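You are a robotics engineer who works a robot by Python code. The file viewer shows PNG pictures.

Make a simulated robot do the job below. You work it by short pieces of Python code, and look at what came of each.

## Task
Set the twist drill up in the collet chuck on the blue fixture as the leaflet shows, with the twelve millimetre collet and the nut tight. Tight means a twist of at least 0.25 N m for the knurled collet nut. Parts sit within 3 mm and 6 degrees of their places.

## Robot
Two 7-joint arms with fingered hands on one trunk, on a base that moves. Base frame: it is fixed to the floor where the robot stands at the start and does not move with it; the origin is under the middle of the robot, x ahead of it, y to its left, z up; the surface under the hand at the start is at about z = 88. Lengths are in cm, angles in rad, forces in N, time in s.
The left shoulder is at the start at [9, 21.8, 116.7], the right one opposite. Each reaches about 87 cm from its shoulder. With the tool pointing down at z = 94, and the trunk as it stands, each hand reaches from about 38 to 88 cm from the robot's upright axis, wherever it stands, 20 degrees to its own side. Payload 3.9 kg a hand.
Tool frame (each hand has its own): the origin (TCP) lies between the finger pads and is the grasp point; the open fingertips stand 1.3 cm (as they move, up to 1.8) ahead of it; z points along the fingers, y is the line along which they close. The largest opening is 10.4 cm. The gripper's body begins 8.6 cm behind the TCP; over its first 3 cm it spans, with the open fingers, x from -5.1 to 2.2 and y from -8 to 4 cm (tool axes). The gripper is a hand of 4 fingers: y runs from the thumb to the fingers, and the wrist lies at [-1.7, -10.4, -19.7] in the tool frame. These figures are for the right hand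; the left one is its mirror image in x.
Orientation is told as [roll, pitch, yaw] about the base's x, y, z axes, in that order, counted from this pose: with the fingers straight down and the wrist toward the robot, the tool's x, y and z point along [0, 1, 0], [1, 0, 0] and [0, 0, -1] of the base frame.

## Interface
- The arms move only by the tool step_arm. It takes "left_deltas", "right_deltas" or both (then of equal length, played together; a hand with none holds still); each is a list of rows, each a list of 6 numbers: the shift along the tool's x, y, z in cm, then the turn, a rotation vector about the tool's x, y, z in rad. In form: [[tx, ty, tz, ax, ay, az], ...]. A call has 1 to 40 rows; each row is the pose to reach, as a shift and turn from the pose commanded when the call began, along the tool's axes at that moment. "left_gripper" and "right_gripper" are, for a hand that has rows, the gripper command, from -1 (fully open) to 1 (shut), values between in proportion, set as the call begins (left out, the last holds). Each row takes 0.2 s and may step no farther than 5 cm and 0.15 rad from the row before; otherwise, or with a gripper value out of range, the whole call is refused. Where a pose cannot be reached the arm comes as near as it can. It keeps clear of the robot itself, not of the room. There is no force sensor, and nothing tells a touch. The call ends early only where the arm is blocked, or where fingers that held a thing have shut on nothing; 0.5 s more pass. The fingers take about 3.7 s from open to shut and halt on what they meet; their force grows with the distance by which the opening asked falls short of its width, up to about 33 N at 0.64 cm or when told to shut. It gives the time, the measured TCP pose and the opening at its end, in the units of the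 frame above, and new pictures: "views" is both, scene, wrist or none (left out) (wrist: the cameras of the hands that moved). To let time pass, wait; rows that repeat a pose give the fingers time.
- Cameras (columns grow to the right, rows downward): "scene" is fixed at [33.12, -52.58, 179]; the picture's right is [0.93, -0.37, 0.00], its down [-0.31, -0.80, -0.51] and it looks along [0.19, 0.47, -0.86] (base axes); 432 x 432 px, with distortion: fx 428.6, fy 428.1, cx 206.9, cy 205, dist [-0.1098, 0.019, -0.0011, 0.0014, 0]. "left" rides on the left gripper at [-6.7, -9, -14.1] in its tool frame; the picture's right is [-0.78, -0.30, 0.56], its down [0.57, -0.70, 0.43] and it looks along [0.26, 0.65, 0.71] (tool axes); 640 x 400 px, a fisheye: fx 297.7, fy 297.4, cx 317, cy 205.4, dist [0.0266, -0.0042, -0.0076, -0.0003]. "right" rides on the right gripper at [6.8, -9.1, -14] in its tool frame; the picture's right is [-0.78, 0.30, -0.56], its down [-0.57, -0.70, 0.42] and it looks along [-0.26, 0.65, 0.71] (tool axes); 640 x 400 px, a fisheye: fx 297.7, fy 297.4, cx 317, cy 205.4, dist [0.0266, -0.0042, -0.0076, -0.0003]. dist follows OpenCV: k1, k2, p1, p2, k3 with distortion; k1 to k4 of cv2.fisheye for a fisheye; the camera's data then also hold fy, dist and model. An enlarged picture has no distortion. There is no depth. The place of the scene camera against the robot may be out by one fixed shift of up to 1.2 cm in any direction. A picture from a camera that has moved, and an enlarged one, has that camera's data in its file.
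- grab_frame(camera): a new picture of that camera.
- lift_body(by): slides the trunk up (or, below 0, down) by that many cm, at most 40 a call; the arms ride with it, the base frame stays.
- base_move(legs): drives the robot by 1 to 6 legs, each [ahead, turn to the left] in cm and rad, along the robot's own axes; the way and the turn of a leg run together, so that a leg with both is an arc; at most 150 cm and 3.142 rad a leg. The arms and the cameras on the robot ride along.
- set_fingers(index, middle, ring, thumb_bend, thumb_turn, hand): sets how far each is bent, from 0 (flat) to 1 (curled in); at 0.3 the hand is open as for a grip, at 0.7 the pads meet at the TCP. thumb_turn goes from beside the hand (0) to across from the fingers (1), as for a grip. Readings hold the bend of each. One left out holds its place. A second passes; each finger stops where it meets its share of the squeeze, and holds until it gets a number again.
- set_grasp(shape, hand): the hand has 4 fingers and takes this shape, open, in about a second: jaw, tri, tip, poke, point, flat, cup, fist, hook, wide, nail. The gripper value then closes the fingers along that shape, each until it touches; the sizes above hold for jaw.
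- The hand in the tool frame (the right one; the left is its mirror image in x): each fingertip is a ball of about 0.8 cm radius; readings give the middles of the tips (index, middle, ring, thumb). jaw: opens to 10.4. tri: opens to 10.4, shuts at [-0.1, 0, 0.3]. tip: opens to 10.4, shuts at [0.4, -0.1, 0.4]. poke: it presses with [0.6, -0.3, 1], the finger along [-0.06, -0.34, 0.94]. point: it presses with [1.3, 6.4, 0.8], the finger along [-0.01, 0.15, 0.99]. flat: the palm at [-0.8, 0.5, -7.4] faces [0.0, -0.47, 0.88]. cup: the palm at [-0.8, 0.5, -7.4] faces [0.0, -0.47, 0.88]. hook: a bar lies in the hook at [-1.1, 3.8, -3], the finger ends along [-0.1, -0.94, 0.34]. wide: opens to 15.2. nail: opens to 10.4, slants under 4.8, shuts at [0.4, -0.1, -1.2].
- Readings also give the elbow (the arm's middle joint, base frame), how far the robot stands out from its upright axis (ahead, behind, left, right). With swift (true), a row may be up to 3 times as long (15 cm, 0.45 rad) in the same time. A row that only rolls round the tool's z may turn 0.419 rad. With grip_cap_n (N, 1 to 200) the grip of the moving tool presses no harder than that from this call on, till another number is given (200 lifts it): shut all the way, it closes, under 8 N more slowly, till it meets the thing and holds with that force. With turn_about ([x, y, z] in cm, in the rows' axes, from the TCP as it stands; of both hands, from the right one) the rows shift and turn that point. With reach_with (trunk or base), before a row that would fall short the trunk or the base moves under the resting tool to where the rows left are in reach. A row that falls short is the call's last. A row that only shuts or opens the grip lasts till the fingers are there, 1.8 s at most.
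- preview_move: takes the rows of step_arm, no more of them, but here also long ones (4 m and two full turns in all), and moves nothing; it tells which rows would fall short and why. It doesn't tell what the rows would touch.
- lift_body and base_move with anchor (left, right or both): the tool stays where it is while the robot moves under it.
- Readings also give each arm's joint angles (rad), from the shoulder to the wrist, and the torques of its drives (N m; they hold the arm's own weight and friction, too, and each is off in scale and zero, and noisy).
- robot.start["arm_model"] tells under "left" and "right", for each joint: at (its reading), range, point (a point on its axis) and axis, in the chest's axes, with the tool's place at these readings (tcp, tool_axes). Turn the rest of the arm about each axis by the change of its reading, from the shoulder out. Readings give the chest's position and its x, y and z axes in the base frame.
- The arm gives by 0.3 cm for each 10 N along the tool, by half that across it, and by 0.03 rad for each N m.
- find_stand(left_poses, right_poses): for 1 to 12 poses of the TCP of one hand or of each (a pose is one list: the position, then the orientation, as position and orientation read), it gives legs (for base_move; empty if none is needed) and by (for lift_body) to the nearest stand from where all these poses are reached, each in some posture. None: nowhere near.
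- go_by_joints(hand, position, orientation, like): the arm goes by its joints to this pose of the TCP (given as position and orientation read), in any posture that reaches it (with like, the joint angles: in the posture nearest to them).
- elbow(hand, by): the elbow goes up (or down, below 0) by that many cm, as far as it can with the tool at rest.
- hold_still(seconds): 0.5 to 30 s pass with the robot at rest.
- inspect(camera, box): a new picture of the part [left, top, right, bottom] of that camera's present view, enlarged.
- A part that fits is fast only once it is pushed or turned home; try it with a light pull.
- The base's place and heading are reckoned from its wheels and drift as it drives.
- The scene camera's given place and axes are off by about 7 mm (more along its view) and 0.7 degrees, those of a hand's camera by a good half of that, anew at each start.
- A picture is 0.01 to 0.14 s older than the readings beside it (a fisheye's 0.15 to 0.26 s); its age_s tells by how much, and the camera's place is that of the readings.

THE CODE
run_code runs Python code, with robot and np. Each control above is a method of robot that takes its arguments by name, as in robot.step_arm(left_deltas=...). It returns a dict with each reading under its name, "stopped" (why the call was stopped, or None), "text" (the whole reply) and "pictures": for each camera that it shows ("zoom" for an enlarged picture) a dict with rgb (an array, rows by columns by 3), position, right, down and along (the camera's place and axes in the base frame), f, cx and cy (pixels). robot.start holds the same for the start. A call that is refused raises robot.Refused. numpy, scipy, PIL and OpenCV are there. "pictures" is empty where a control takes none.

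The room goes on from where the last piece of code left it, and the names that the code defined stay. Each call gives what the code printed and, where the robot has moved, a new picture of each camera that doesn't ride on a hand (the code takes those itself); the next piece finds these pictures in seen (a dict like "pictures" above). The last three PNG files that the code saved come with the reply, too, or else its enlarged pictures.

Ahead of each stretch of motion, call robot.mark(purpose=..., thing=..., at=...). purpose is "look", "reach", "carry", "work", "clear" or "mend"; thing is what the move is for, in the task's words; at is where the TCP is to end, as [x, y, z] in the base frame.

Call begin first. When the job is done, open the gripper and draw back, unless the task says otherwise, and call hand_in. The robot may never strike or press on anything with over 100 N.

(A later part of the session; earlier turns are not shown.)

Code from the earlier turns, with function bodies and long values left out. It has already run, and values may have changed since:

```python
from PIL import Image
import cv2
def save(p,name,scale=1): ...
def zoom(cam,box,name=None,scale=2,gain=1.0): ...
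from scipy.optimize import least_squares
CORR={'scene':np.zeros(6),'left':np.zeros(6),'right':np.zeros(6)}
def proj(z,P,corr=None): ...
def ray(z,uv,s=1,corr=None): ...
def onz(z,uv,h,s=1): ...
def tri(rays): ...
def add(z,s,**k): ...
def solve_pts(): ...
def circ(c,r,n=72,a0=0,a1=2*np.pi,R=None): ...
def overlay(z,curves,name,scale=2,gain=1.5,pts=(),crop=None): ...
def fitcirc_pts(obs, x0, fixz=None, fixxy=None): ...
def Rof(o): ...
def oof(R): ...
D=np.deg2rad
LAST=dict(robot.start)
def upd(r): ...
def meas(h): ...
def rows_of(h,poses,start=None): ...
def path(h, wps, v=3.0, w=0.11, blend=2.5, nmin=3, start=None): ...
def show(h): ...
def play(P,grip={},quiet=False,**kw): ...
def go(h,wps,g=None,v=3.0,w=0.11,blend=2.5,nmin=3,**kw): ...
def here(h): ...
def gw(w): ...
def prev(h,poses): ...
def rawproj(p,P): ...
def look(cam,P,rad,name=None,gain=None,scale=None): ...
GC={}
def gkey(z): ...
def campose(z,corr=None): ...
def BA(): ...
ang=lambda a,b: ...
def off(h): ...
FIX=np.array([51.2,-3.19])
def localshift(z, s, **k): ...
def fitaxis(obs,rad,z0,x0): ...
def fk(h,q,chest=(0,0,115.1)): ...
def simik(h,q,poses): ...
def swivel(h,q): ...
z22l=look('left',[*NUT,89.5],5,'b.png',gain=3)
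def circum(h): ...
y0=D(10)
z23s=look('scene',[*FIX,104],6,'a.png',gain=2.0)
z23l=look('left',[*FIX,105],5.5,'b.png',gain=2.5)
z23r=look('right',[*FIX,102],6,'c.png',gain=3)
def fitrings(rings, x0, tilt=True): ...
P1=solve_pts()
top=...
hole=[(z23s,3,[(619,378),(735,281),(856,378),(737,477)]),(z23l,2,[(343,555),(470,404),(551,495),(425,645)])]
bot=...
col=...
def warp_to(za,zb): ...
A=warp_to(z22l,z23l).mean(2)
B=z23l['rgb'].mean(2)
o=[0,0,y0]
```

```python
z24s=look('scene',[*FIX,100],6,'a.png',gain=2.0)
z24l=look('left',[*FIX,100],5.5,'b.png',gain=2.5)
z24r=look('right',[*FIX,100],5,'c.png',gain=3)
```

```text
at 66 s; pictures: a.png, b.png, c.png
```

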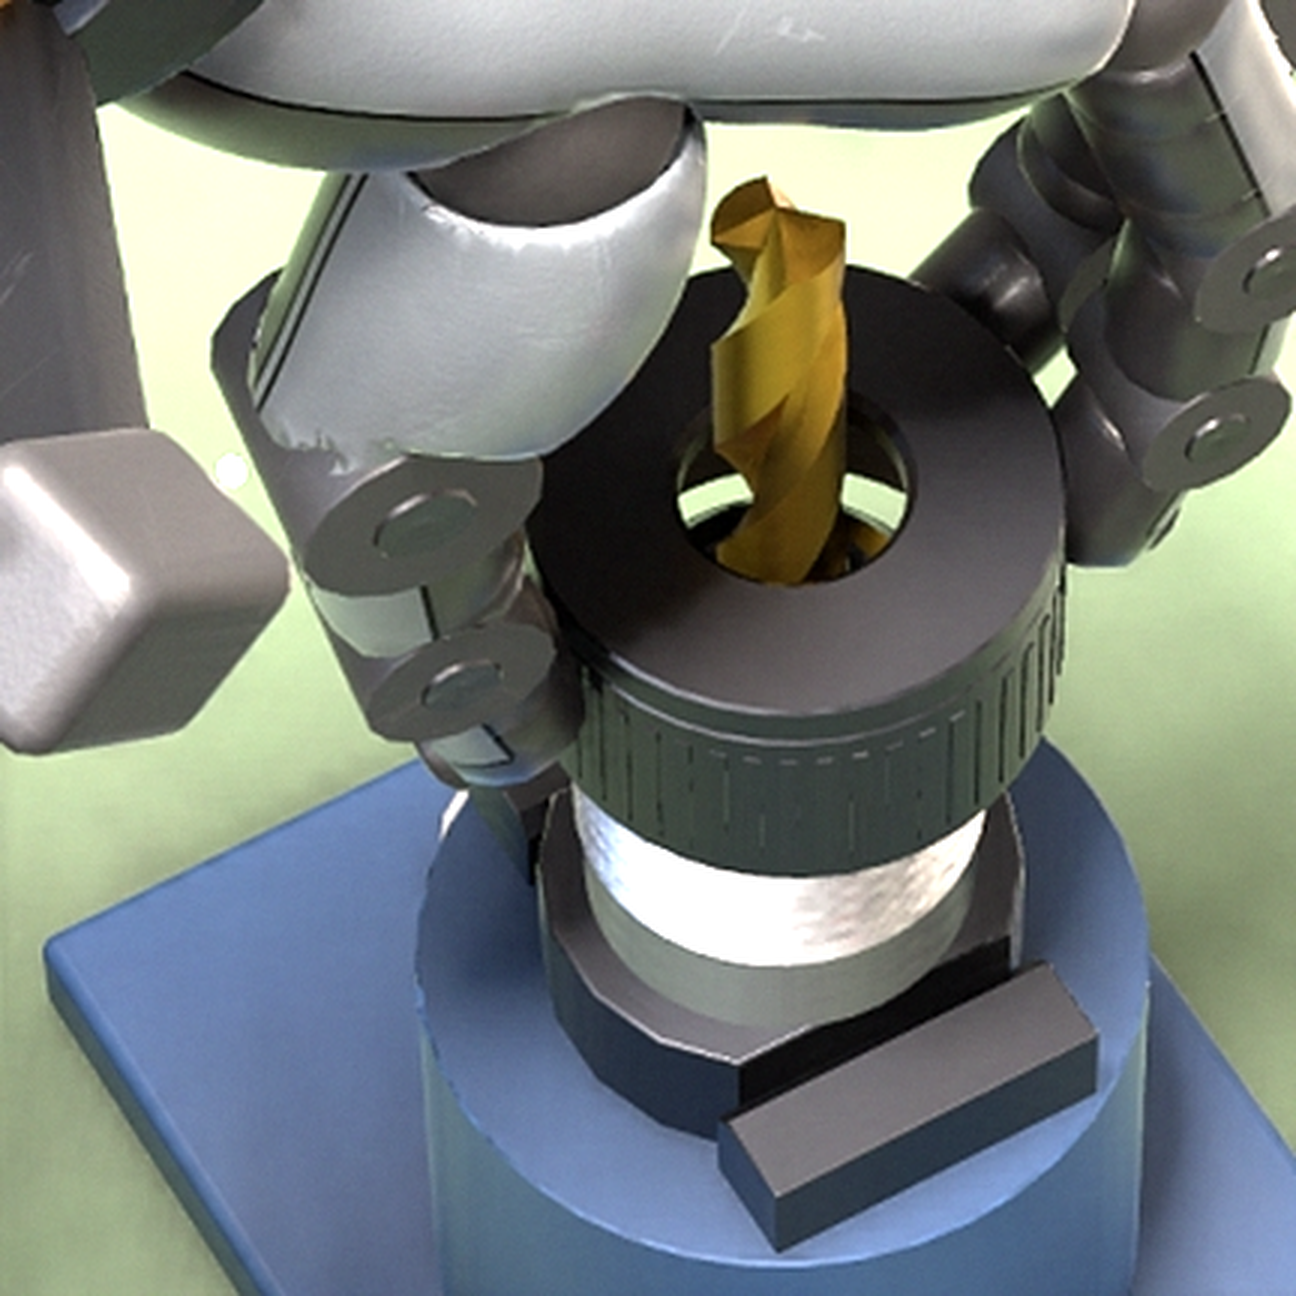

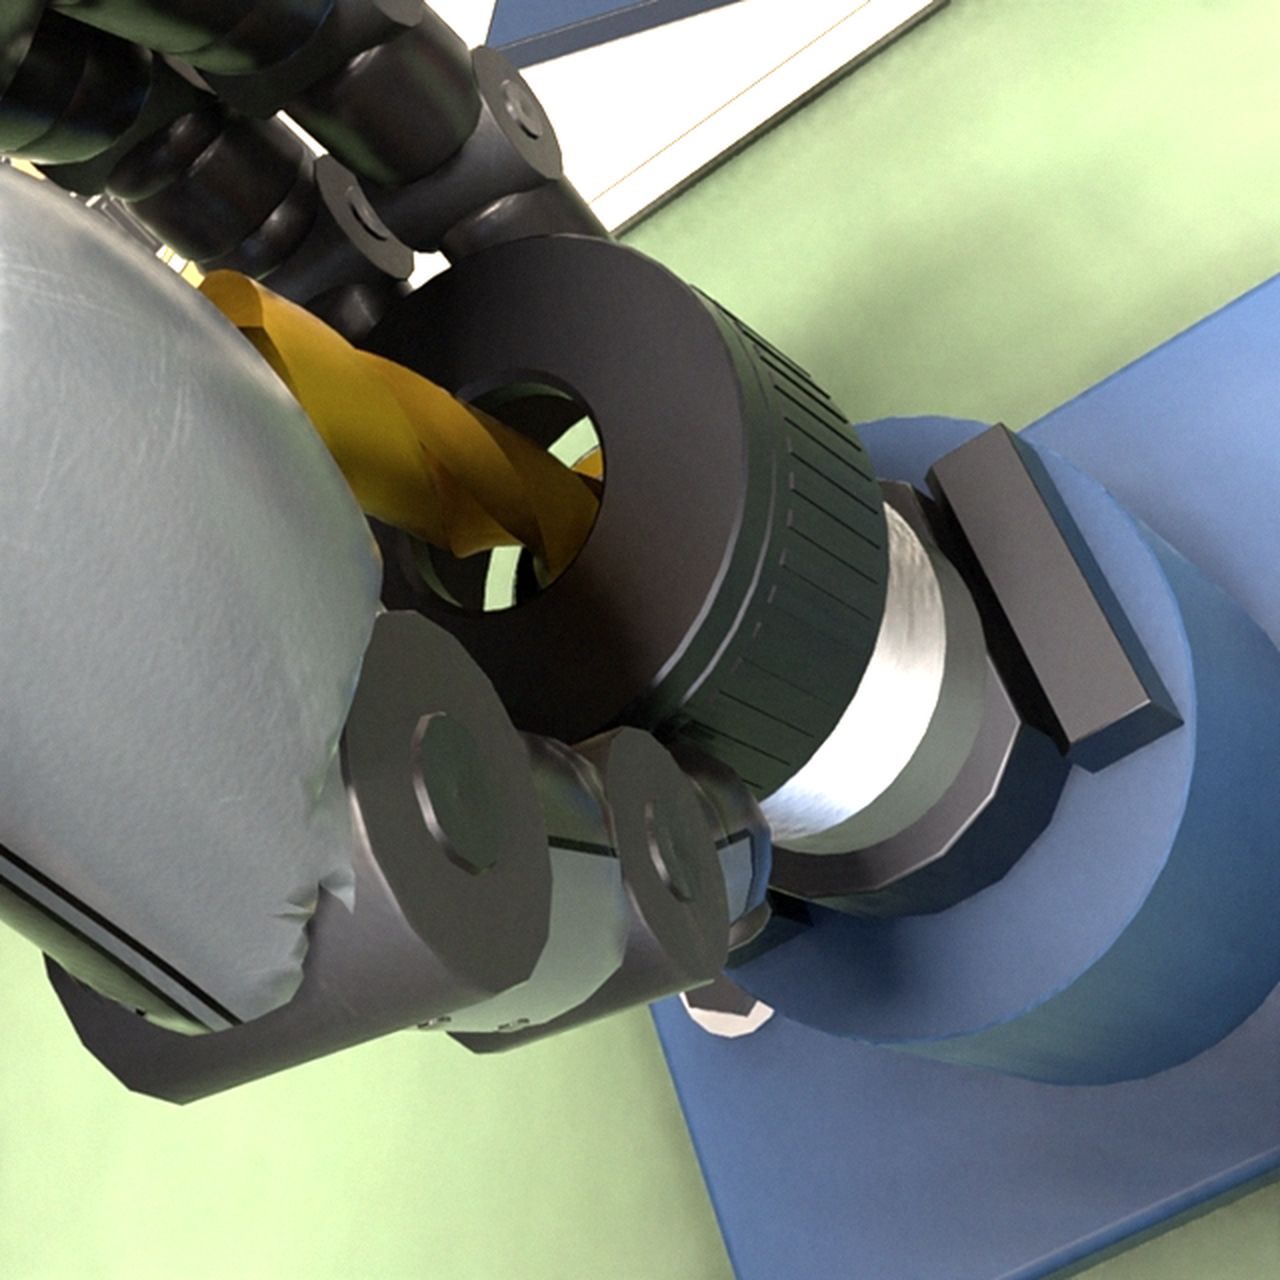

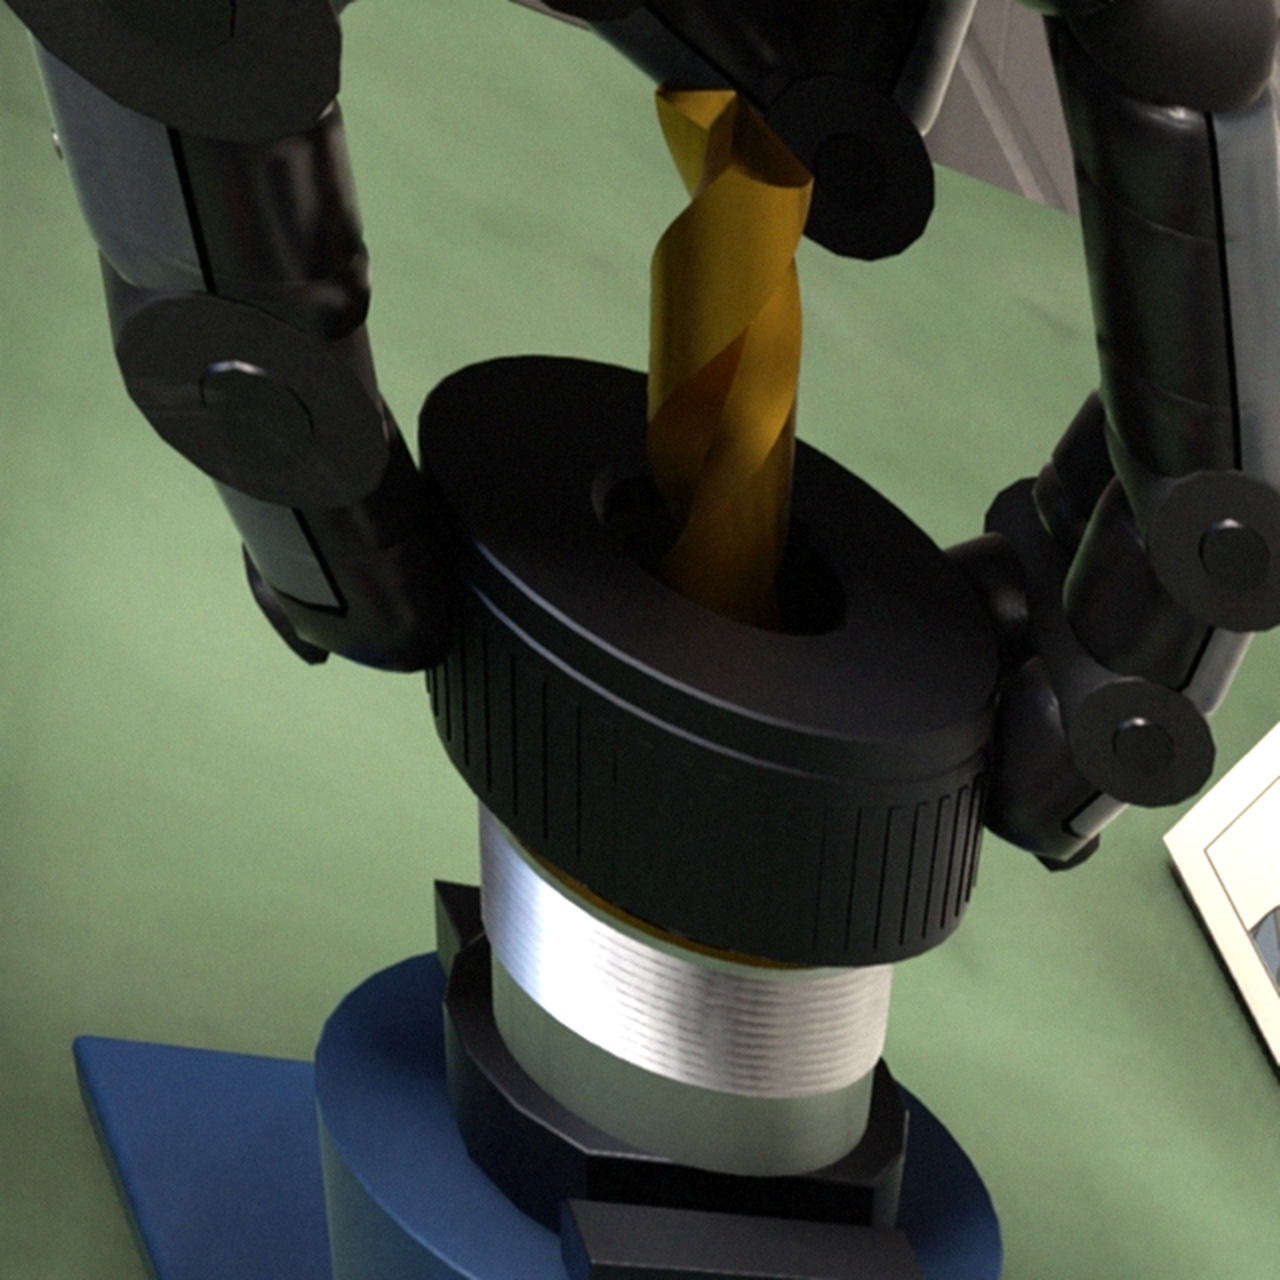

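```python
def alignview(z,s,**k):
    key=gkey(z); GC[key]=np.zeros(6)
    def f(t):
        GC[key]=np.r_[t,0,0,0]
        return np.concatenate([np.cross(P1[n][0]-ray(z,uv,s)[0],ray(z,uv,s)[1]) for n,uv in k.items()]+[t*0.1])
    r=least_squares(f,np.zeros(3)); f(r.x); return r.x,np.abs(r.fun).max()
print(alignview(z24l,2,Bof=(1003,423),Bif=(933,466),Bin=(1070,742),Bon=(1149,700)))
print(alignview(z24r,2,Aon=(434,880),Bin=(567,1200),Bif=(903,1228),pNL=(78,1037)))
top=[(z24s,3,[(715,269),(900,277),(1015,355),(1063,480),(1020,608),(920,687),(795,714),(680,690),(585,625)]),(z24l,2,[(400,300),(480,250),(560,235),(645,255),(710,315),(743,410),(738,510),(705,610),(645,700)]),(z24r,2,[(419,420),(450,373),(530,355),(640,372),(800,438),(940,545),(998,670),(880,738),(700,688),(560,615),(480,540)])]
hole=[(z24s,3,[(677,488),(910,488),(793,586)]),(z24l,2,[(525,382),(604,470),(490,612)])]
bot=[(z24s,3,[(572,780),(640,832),(720,866),(800,877),(890,862),(975,818),(1040,740)]),(z24l,2,[(889,550),(870,660),(830,735),(770,797),(865,445)]),(z24r,2,[(440,735),(500,820),(600,897),(720,950),(830,967),(940,945)])]
nutfit=fitrings([(0,2.45,top),(-.1,1.05,hole),(-2.8,2.52,bot)],[51,-3,102]); print('nut',nutfit)
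thr=[(z24s,3,[(590,865),(650,930),(780,965),(900,935),(965,870)]),(z24l,2,[(945,650),(925,735),(870,805),(800,838),(930,565)]),(z24r,2,[(486,930),(550,1010),(650,1070),(780,1098),(870,1072)])]
print('thread bottom',fitrings([(0,1.97,thr)],[51,-3,97],tilt=False),fitrings([(0,1.97,thr)],[51,-3,97]))
```

```text
(array([-0.008,  0.02 , -0.196]), np.float64(0.021204413964985847))
(array([-0.07, -0.01,  0.02]), np.float64(0.01156432763589521))
nut (array([ 51.307,  -3.287, 102.19 ,  -0.007,  -0.012,   2.465,   1.054,   2.481,  -0.   ,  -0.03 ,  -0.078]), np.float64(0.03389937440046475))
thread bottom (array([51.193, -3.163, 96.892,  0.   ,  0.   ,  2.006,  0.   ]), np.float64(0.016942024655538186)) (array([51.186, -3.167, 96.888,  0.008,  0.001,  2.003,  0.   ]), np.float64(0.016880112373831378))
at 66 s; pictures: none, as the robot has not moved
```

```python
o=[-0.017,0.008,y0]
r=play({'left':[[51.32,-3.10,101.25,-0.009,0.004,y0],[51.27,-3.07,101.0,*o],[51.27,-3.07,100.7,*o],[51.27,-3.07,100.45,*o],[51.27,-3.07,100.25,*o]]})
```

```text
left pos [51.16, -2.98, 100.44] ori [-0.015, 0.007, 0.177] cmd [ 51.27  -3.07 100.25] [-0.017  0.008  0.175] w 3.95 t 67.2
  tips [[-0.93, 2.93, 0.34], [1.04, 2.61, 0.38], [3.01, -0.35, -6.44], [-0.02, -3.08, 0.3]] bend [0.54, 0.56, 1.0, 0.58, 1.0]
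  q [1.501, 0.764, -1.306, 2.136, 0.997, -1.667, 1.843] tau [17.1, 1.87, 8.33, -2.89, -1.47, -0.04, 0.14] elbow [36.3, 31.94, 118.91] chest [-0.01, 0.03, 114.9]
at 67 s; pictures: scene
```

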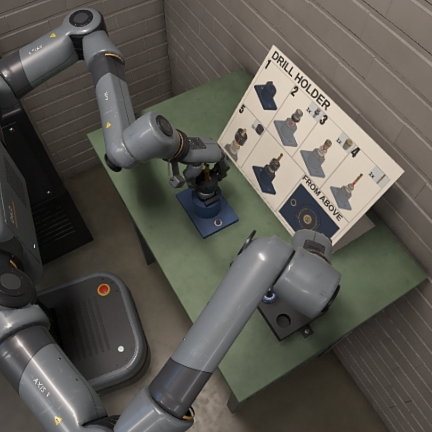

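```python
z25s=look('scene',[*FIX,100],6,'a.png',gain=2.0)
z25l=look('left',[*FIX,100],5.5,'b.png',gain=2.5)
z25r=look('right',[*FIX,100],5,'c.png',gain=3)
```

```text
at 67 s; pictures: a.png, b.png, c.png
```

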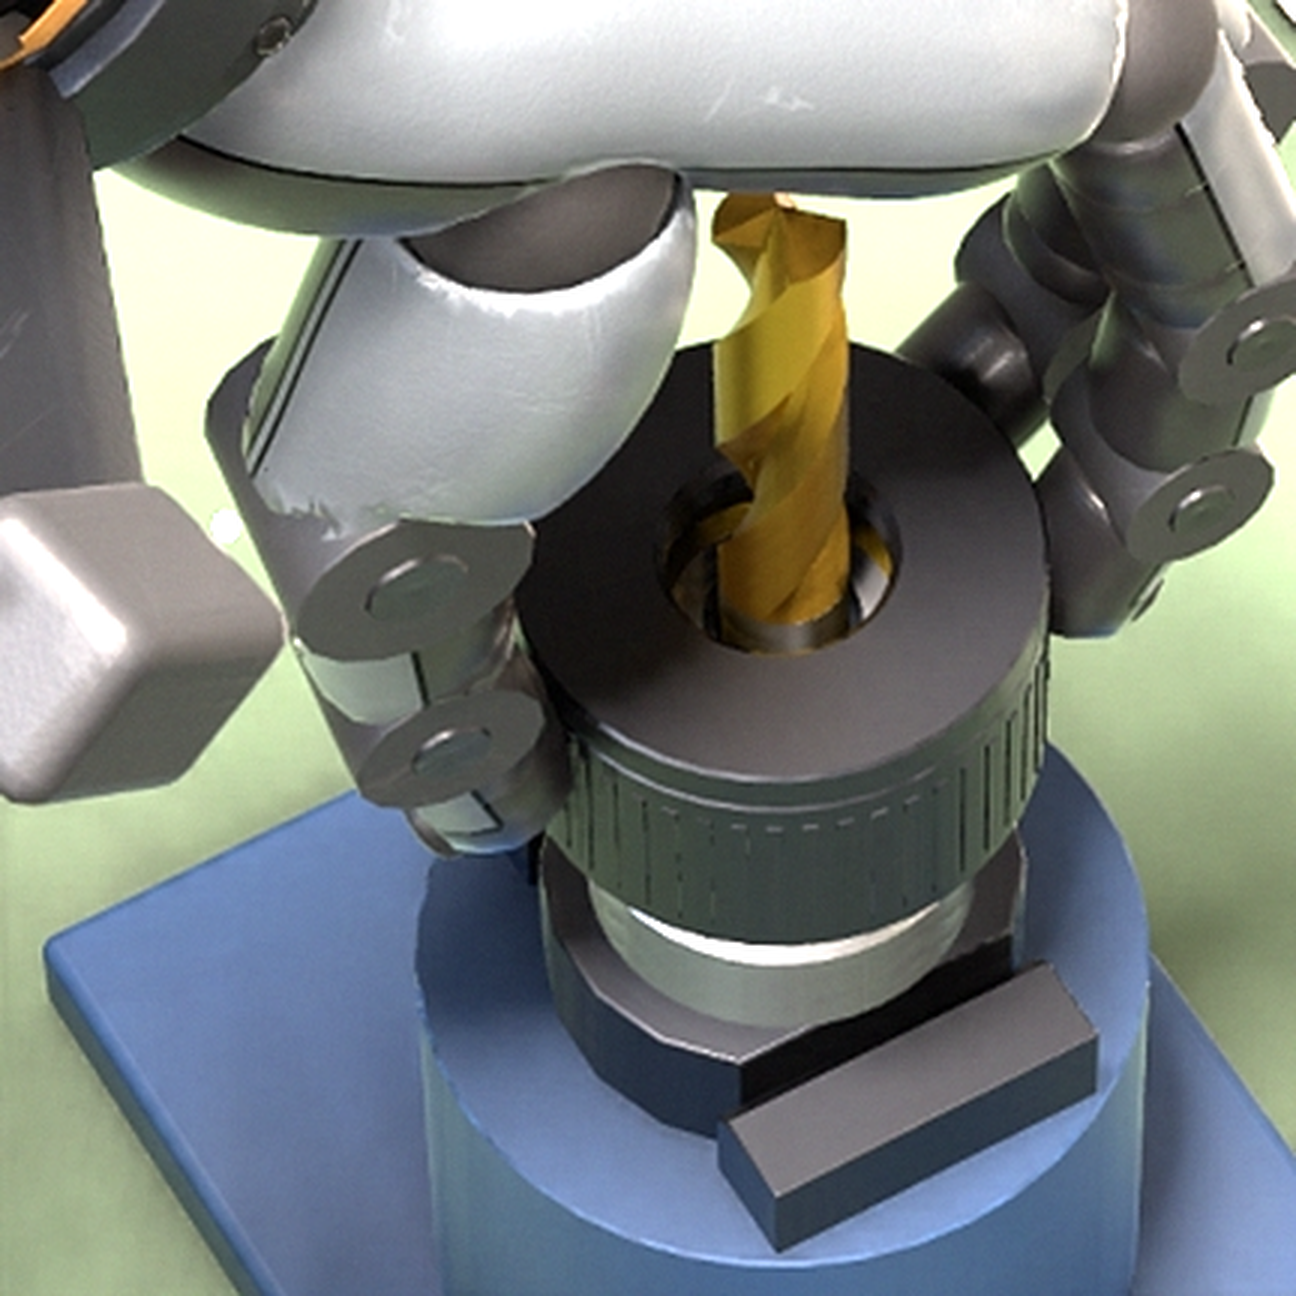

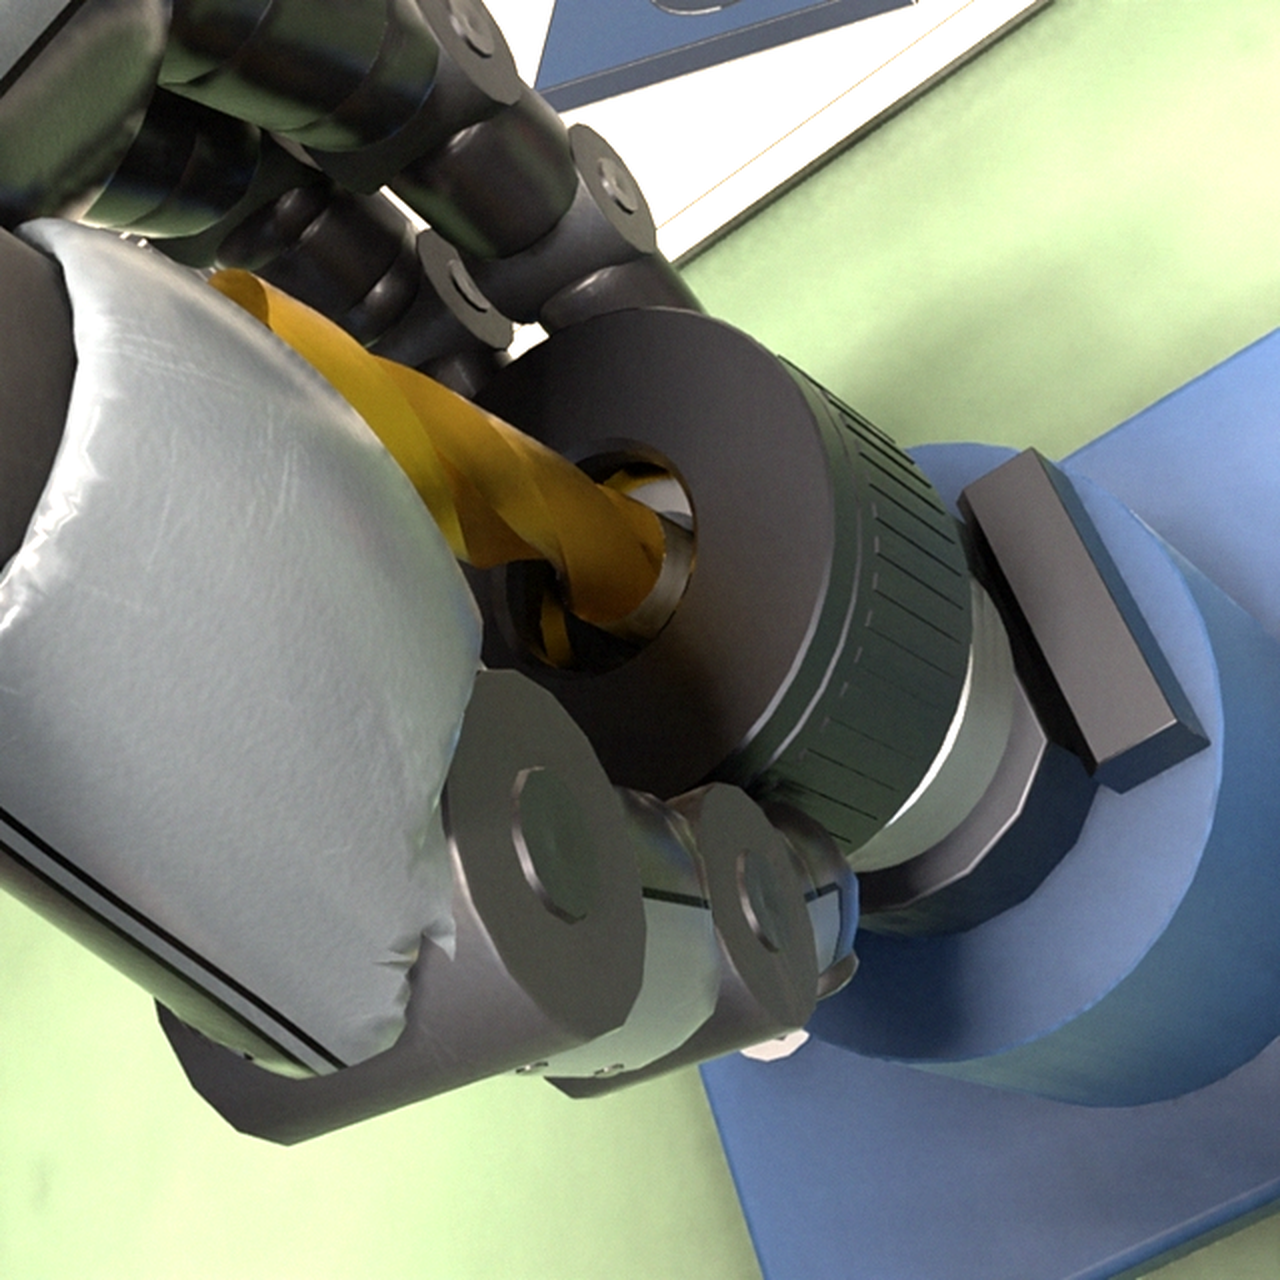

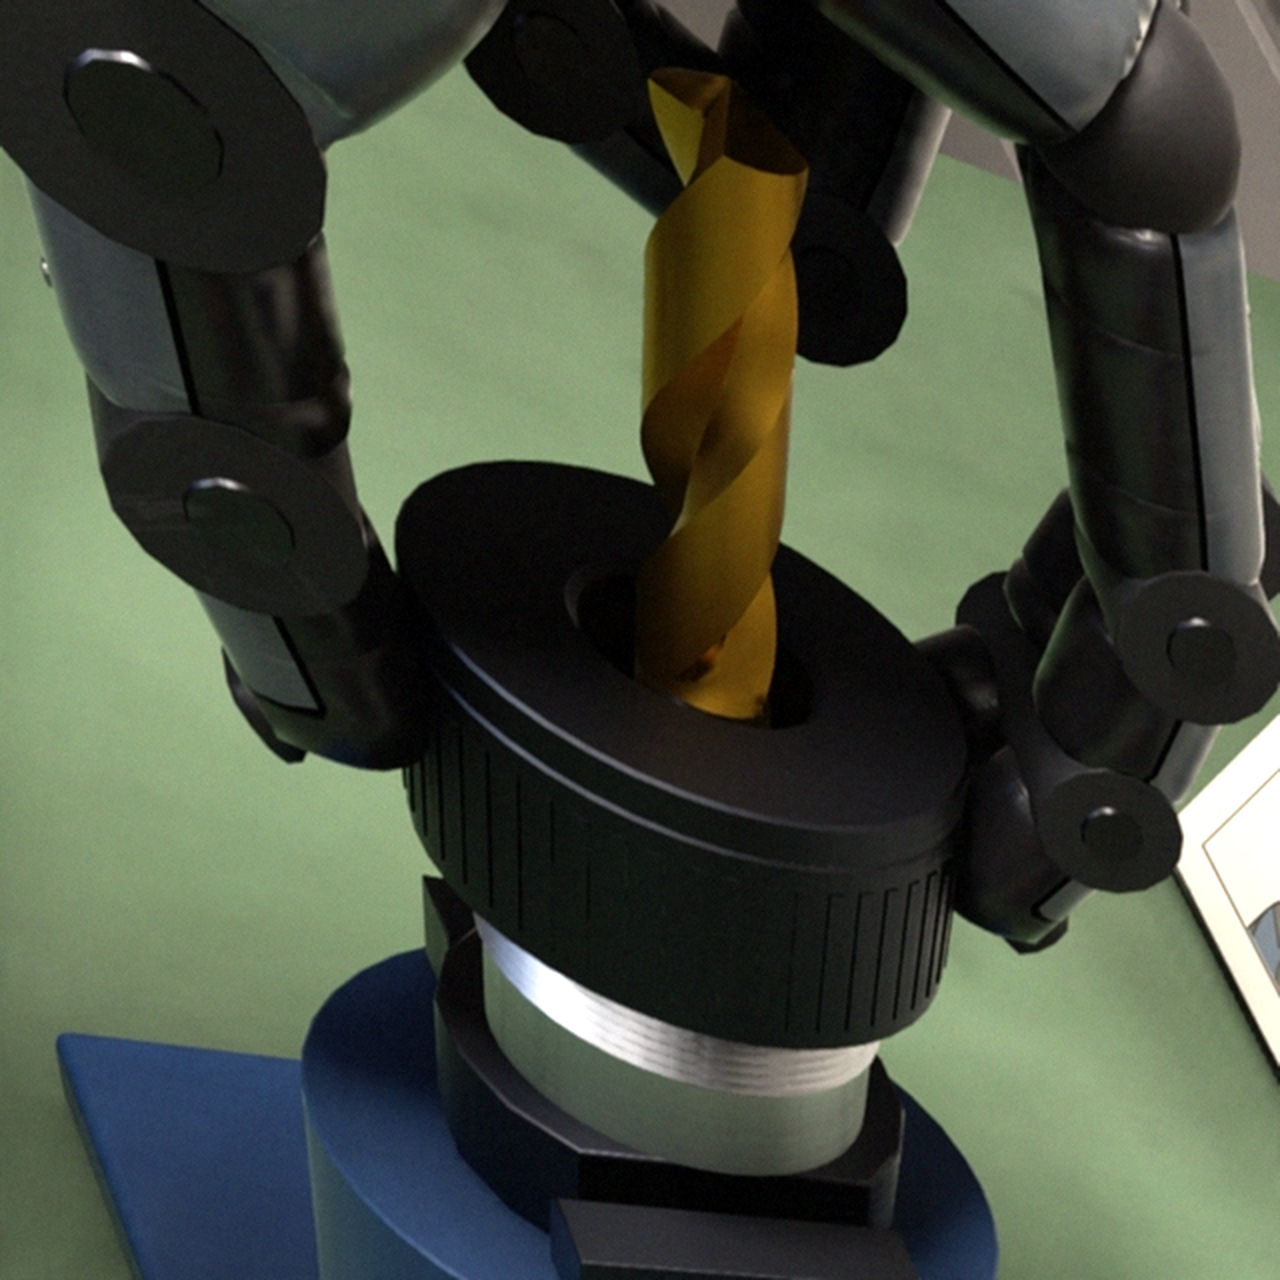

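```python
robot.mark(purpose='work',thing='knurled collet nut',at=[51.2,-3.0,100.0])
r=play({'left':[[51.28,-3.03,100.05,*o],[51.28,-3.02,99.85,*o]]})
z26r=look('right',[*FIX,100],5,'c.png',gain=3)
```

```text
left pos [51.25, -3.01, 100.35] ori [-0.02, 0.003, 0.177] cmd [51.28 -3.02 99.85] [-0.017  0.008  0.175] w 3.99 t 67.9
  tips [[-0.84, 2.74, 0.37], [1.1, 2.59, 0.29], [3.01, -0.35, -6.44], [-0.02, -3.08, 0.3]] bend [0.54, 0.56, 1.0, 0.58, 1.0]
  q [1.496, 0.764, -1.307, 2.138, 0.986, -1.663, 1.843] tau [13.21, 0.57, 5.28, -2.72, -0.2, 0.34, 0.06] elbow [36.21, 32.24, 118.65] chest [-0.05, -0.06, 114.94]
at 68 s; pictures: scene, c.png
```

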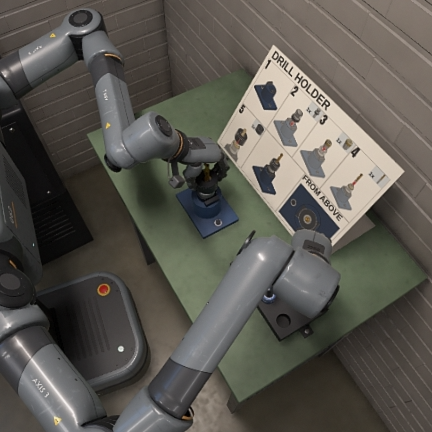

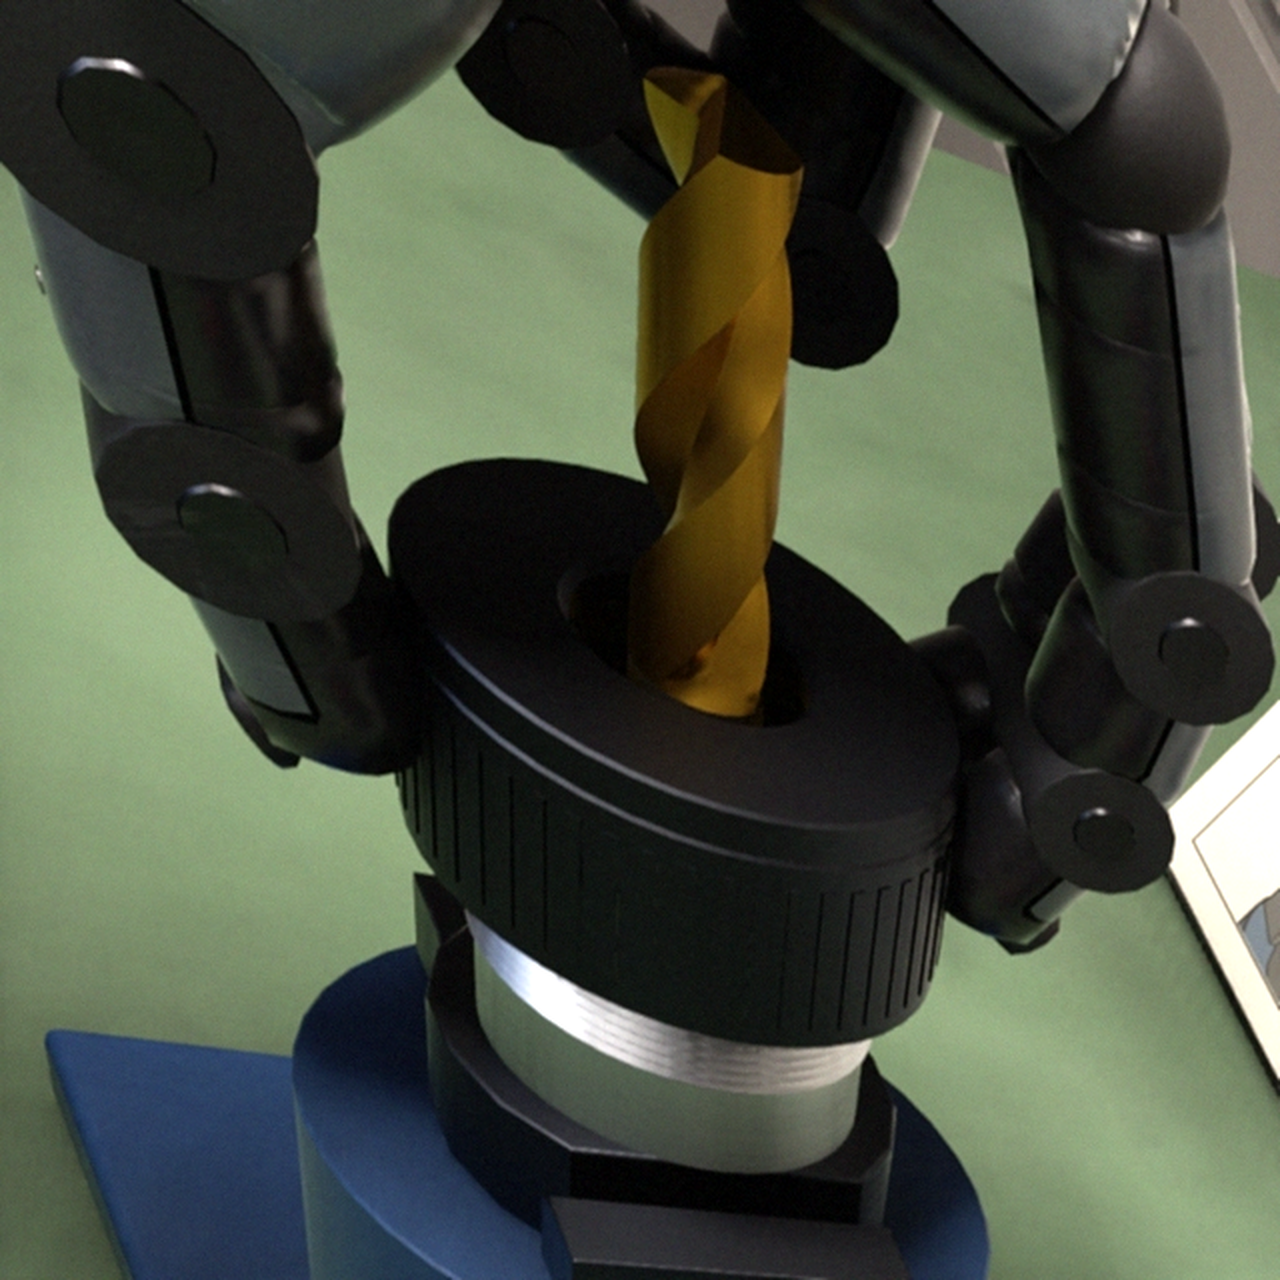

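```python
AX=np.array([51.22,-3.26])
def arc(ya,yb,za,zb,nt,rp=(0,0),step=0.14,rp0=None):
    L=abs(yb-ya); n=3
    while True:
        wt=np.minimum(1,np.minimum((np.arange(n)+.8)/2,(n-np.arange(n)-.2)/2))
        if L*wt.max()/wt.sum()<=step: break
        n+=1
    out=[]
    for k in np.cumsum(wt)/wt.sum():
        y=ya+(yb-ya)*k; xy=AX-(Rof([0,0,y])@np.r_[nt,0])[:2]
        out.append([*xy,za+(zb-za)*k,*rp,y])
    return np.array(out)
P=arc(y0,D(-200),100.1,100.1,[-.28,-.07],o[:2])
S=simik('left',LAST['left_joint angles'],P)
for p_,(q,e) in list(zip(P,S))[::2]: print(round(np.degrees(p_[5])),q,e)
print(np.round(np.degrees(P[:,5]))); print(prev('left',P).split('\n')[0])
P=arc(y0,D(70),100.1,100.1,[-.28,-.07],o[:2])
S=simik('left',LAST['left_joint angles'],P)
for p_,(q,e) in list(zip(P,S)): print(round(np.degrees(p_[5])),q,e)
print(prev('left',P).split('\n')[0])
```

```text
7 [ 1.484  0.784 -1.311  2.15   0.974 -1.622  1.793] [ 35.929  32.637 118.621]
-8 [ 1.451  0.868 -1.299  2.188  0.958 -1.438  1.541] [ 34.849  35.008 118.532]
-24 [ 1.42   0.94  -1.276  2.197  1.005 -1.245  1.249] [ 33.748  36.975 118.443]
-40 [ 1.402  0.988 -1.25   2.173  1.133 -1.077  0.916] [ 32.955  38.187 118.524]
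-56 [ 1.4    1.003 -1.222  2.115  1.345 -0.968  0.528] [ 32.696  38.539 118.715]
-71 [ 1.398  0.979 -1.179  2.021  1.602 -0.956  0.102] [ 33.065  38.02  118.574]
-87 [ 1.388  0.917 -1.121  1.894  1.825 -1.047 -0.3  ] [ 33.954  36.684 117.856]
-103 [ 1.384  0.828 -1.071  1.749  1.977 -1.202 -0.642] [ 35.095  34.62  117.034]
-119 [ 1.399  0.728 -1.041  1.599  2.068 -1.383 -0.93 ] [ 36.231  31.99  116.529]
-134 [ 1.428  0.623 -1.029  1.453  2.117 -1.567 -1.185] [ 37.171  29.002 116.414]
-150 [ 1.466  0.521 -1.029  1.321  2.131 -1.745 -1.423] [ 37.796  25.893 116.589]
-166 [ 1.505  0.427 -1.04   1.213  2.116 -1.906 -1.655] [ 38.074  22.933 116.907]
-182 [ 1.541  0.349 -1.058  1.143  2.076 -2.042 -1.888] [ 38.072  20.418 117.229]
-197 [ 1.566  0.295 -1.082  1.123  2.017 -2.144 -2.11 ] [ 37.943  18.689 117.457]
[   7.   -0.   -8.  -16.  -24.  -32.  -40.  -48.  -56.  -63.  -71.  -79.  -87.  -95. -103. -111. -119. -127. -134. -142. -150. -158. -166. -174. -182. -190.
 -197. -200.]
left hand would fall short: row 24, 25, 26, 27, 28 (row 24: the arm would meet the robot's body; short by 0.0 cm and 1.361 rad; another posture of the arm reaches the last pose; with reach_with the robot looks for a place from which the rows are in reach)
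13 [ 1.496  0.746 -1.313  2.125  0.993 -1.696  1.894] [ 36.343  31.553 118.621]
20 [ 1.508  0.702 -1.311  2.092  1.022 -1.777  2.005] [ 36.763  30.305 118.564]
28 [ 1.517  0.652 -1.306  2.049  1.061 -1.862  2.125] [ 37.164  28.91  118.431]
36 [ 1.524  0.603 -1.296  1.999  1.105 -1.942  2.244] [ 37.489  27.535 118.22 ]
44 [ 1.527  0.556 -1.283  1.944  1.153 -2.016  2.362] [ 37.74   26.2   117.937]
52 [ 1.527  0.509 -1.267  1.885  1.202 -2.084  2.48 ] [ 37.919  24.922 117.591]
60 [ 1.525  0.465 -1.248  1.821  1.253 -2.147  2.599] [ 38.033  23.71  117.2  ]
67 [ 1.522  0.426 -1.229  1.762  1.299 -2.197  2.706] [ 38.084  22.684 116.824]
70 [ 1.52   0.41  -1.219  1.735  1.32  -2.218  2.754] [ 38.094  22.249 116.657]
every row is in reach
at 68 s; pictures: scene
```

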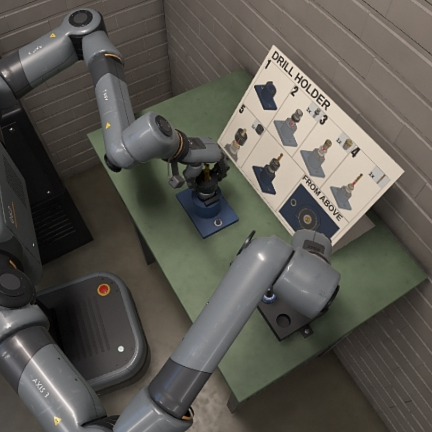

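```python
P=arc(y0,D(-160),100.12,100.05,[-.28,-.07],o[:2])
robot.mark(purpose='work',thing='knurled collet nut',at=[float(v) for v in P[-1][:3]])
r=play({'left':P})
```

```text
left pos [51.21, -3.38, 100.44] ori [-0.018, 0.006, -2.791] cmd [ 51.25   -3.547 100.05 ] [-0.017  0.008 -2.793] w 3.94 t 73.0
  tips [[-0.84, 2.74, 0.37], [1.1, 2.59, 0.29], [3.01, -0.35, -6.44], [0.1, -3.17, 0.31]] bend [0.54, 0.56, 1.0, 0.58, 1.0]
  q [1.482, 0.457, -1.007, 1.251, 2.114, -1.866, -1.553] tau [19.65, 0.84, 6.29, -0.36, 0.58, 0.25, 0.05] elbow [38.08, 24.12, 116.23] chest [0.04, 0.04, 114.96]
at 73 s; pictures: scene
```

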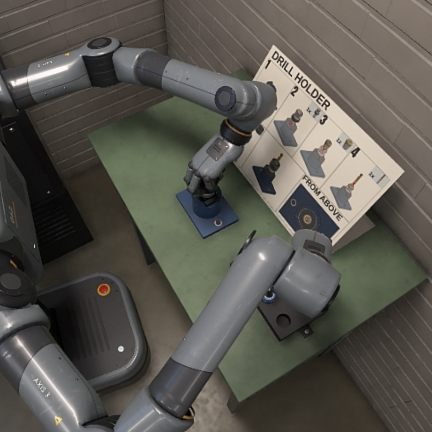

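```python
z27s=look('scene',[*FIX,100],6,'a.png',gain=2.0)
z27l=look('left',[*FIX,100],5.5,'b.png',gain=2.5)
z27r=look('right',[*FIX,100],5,'c.png',gain=3)
```

```text
at 73 s; pictures: a.png, b.png, c.png
```

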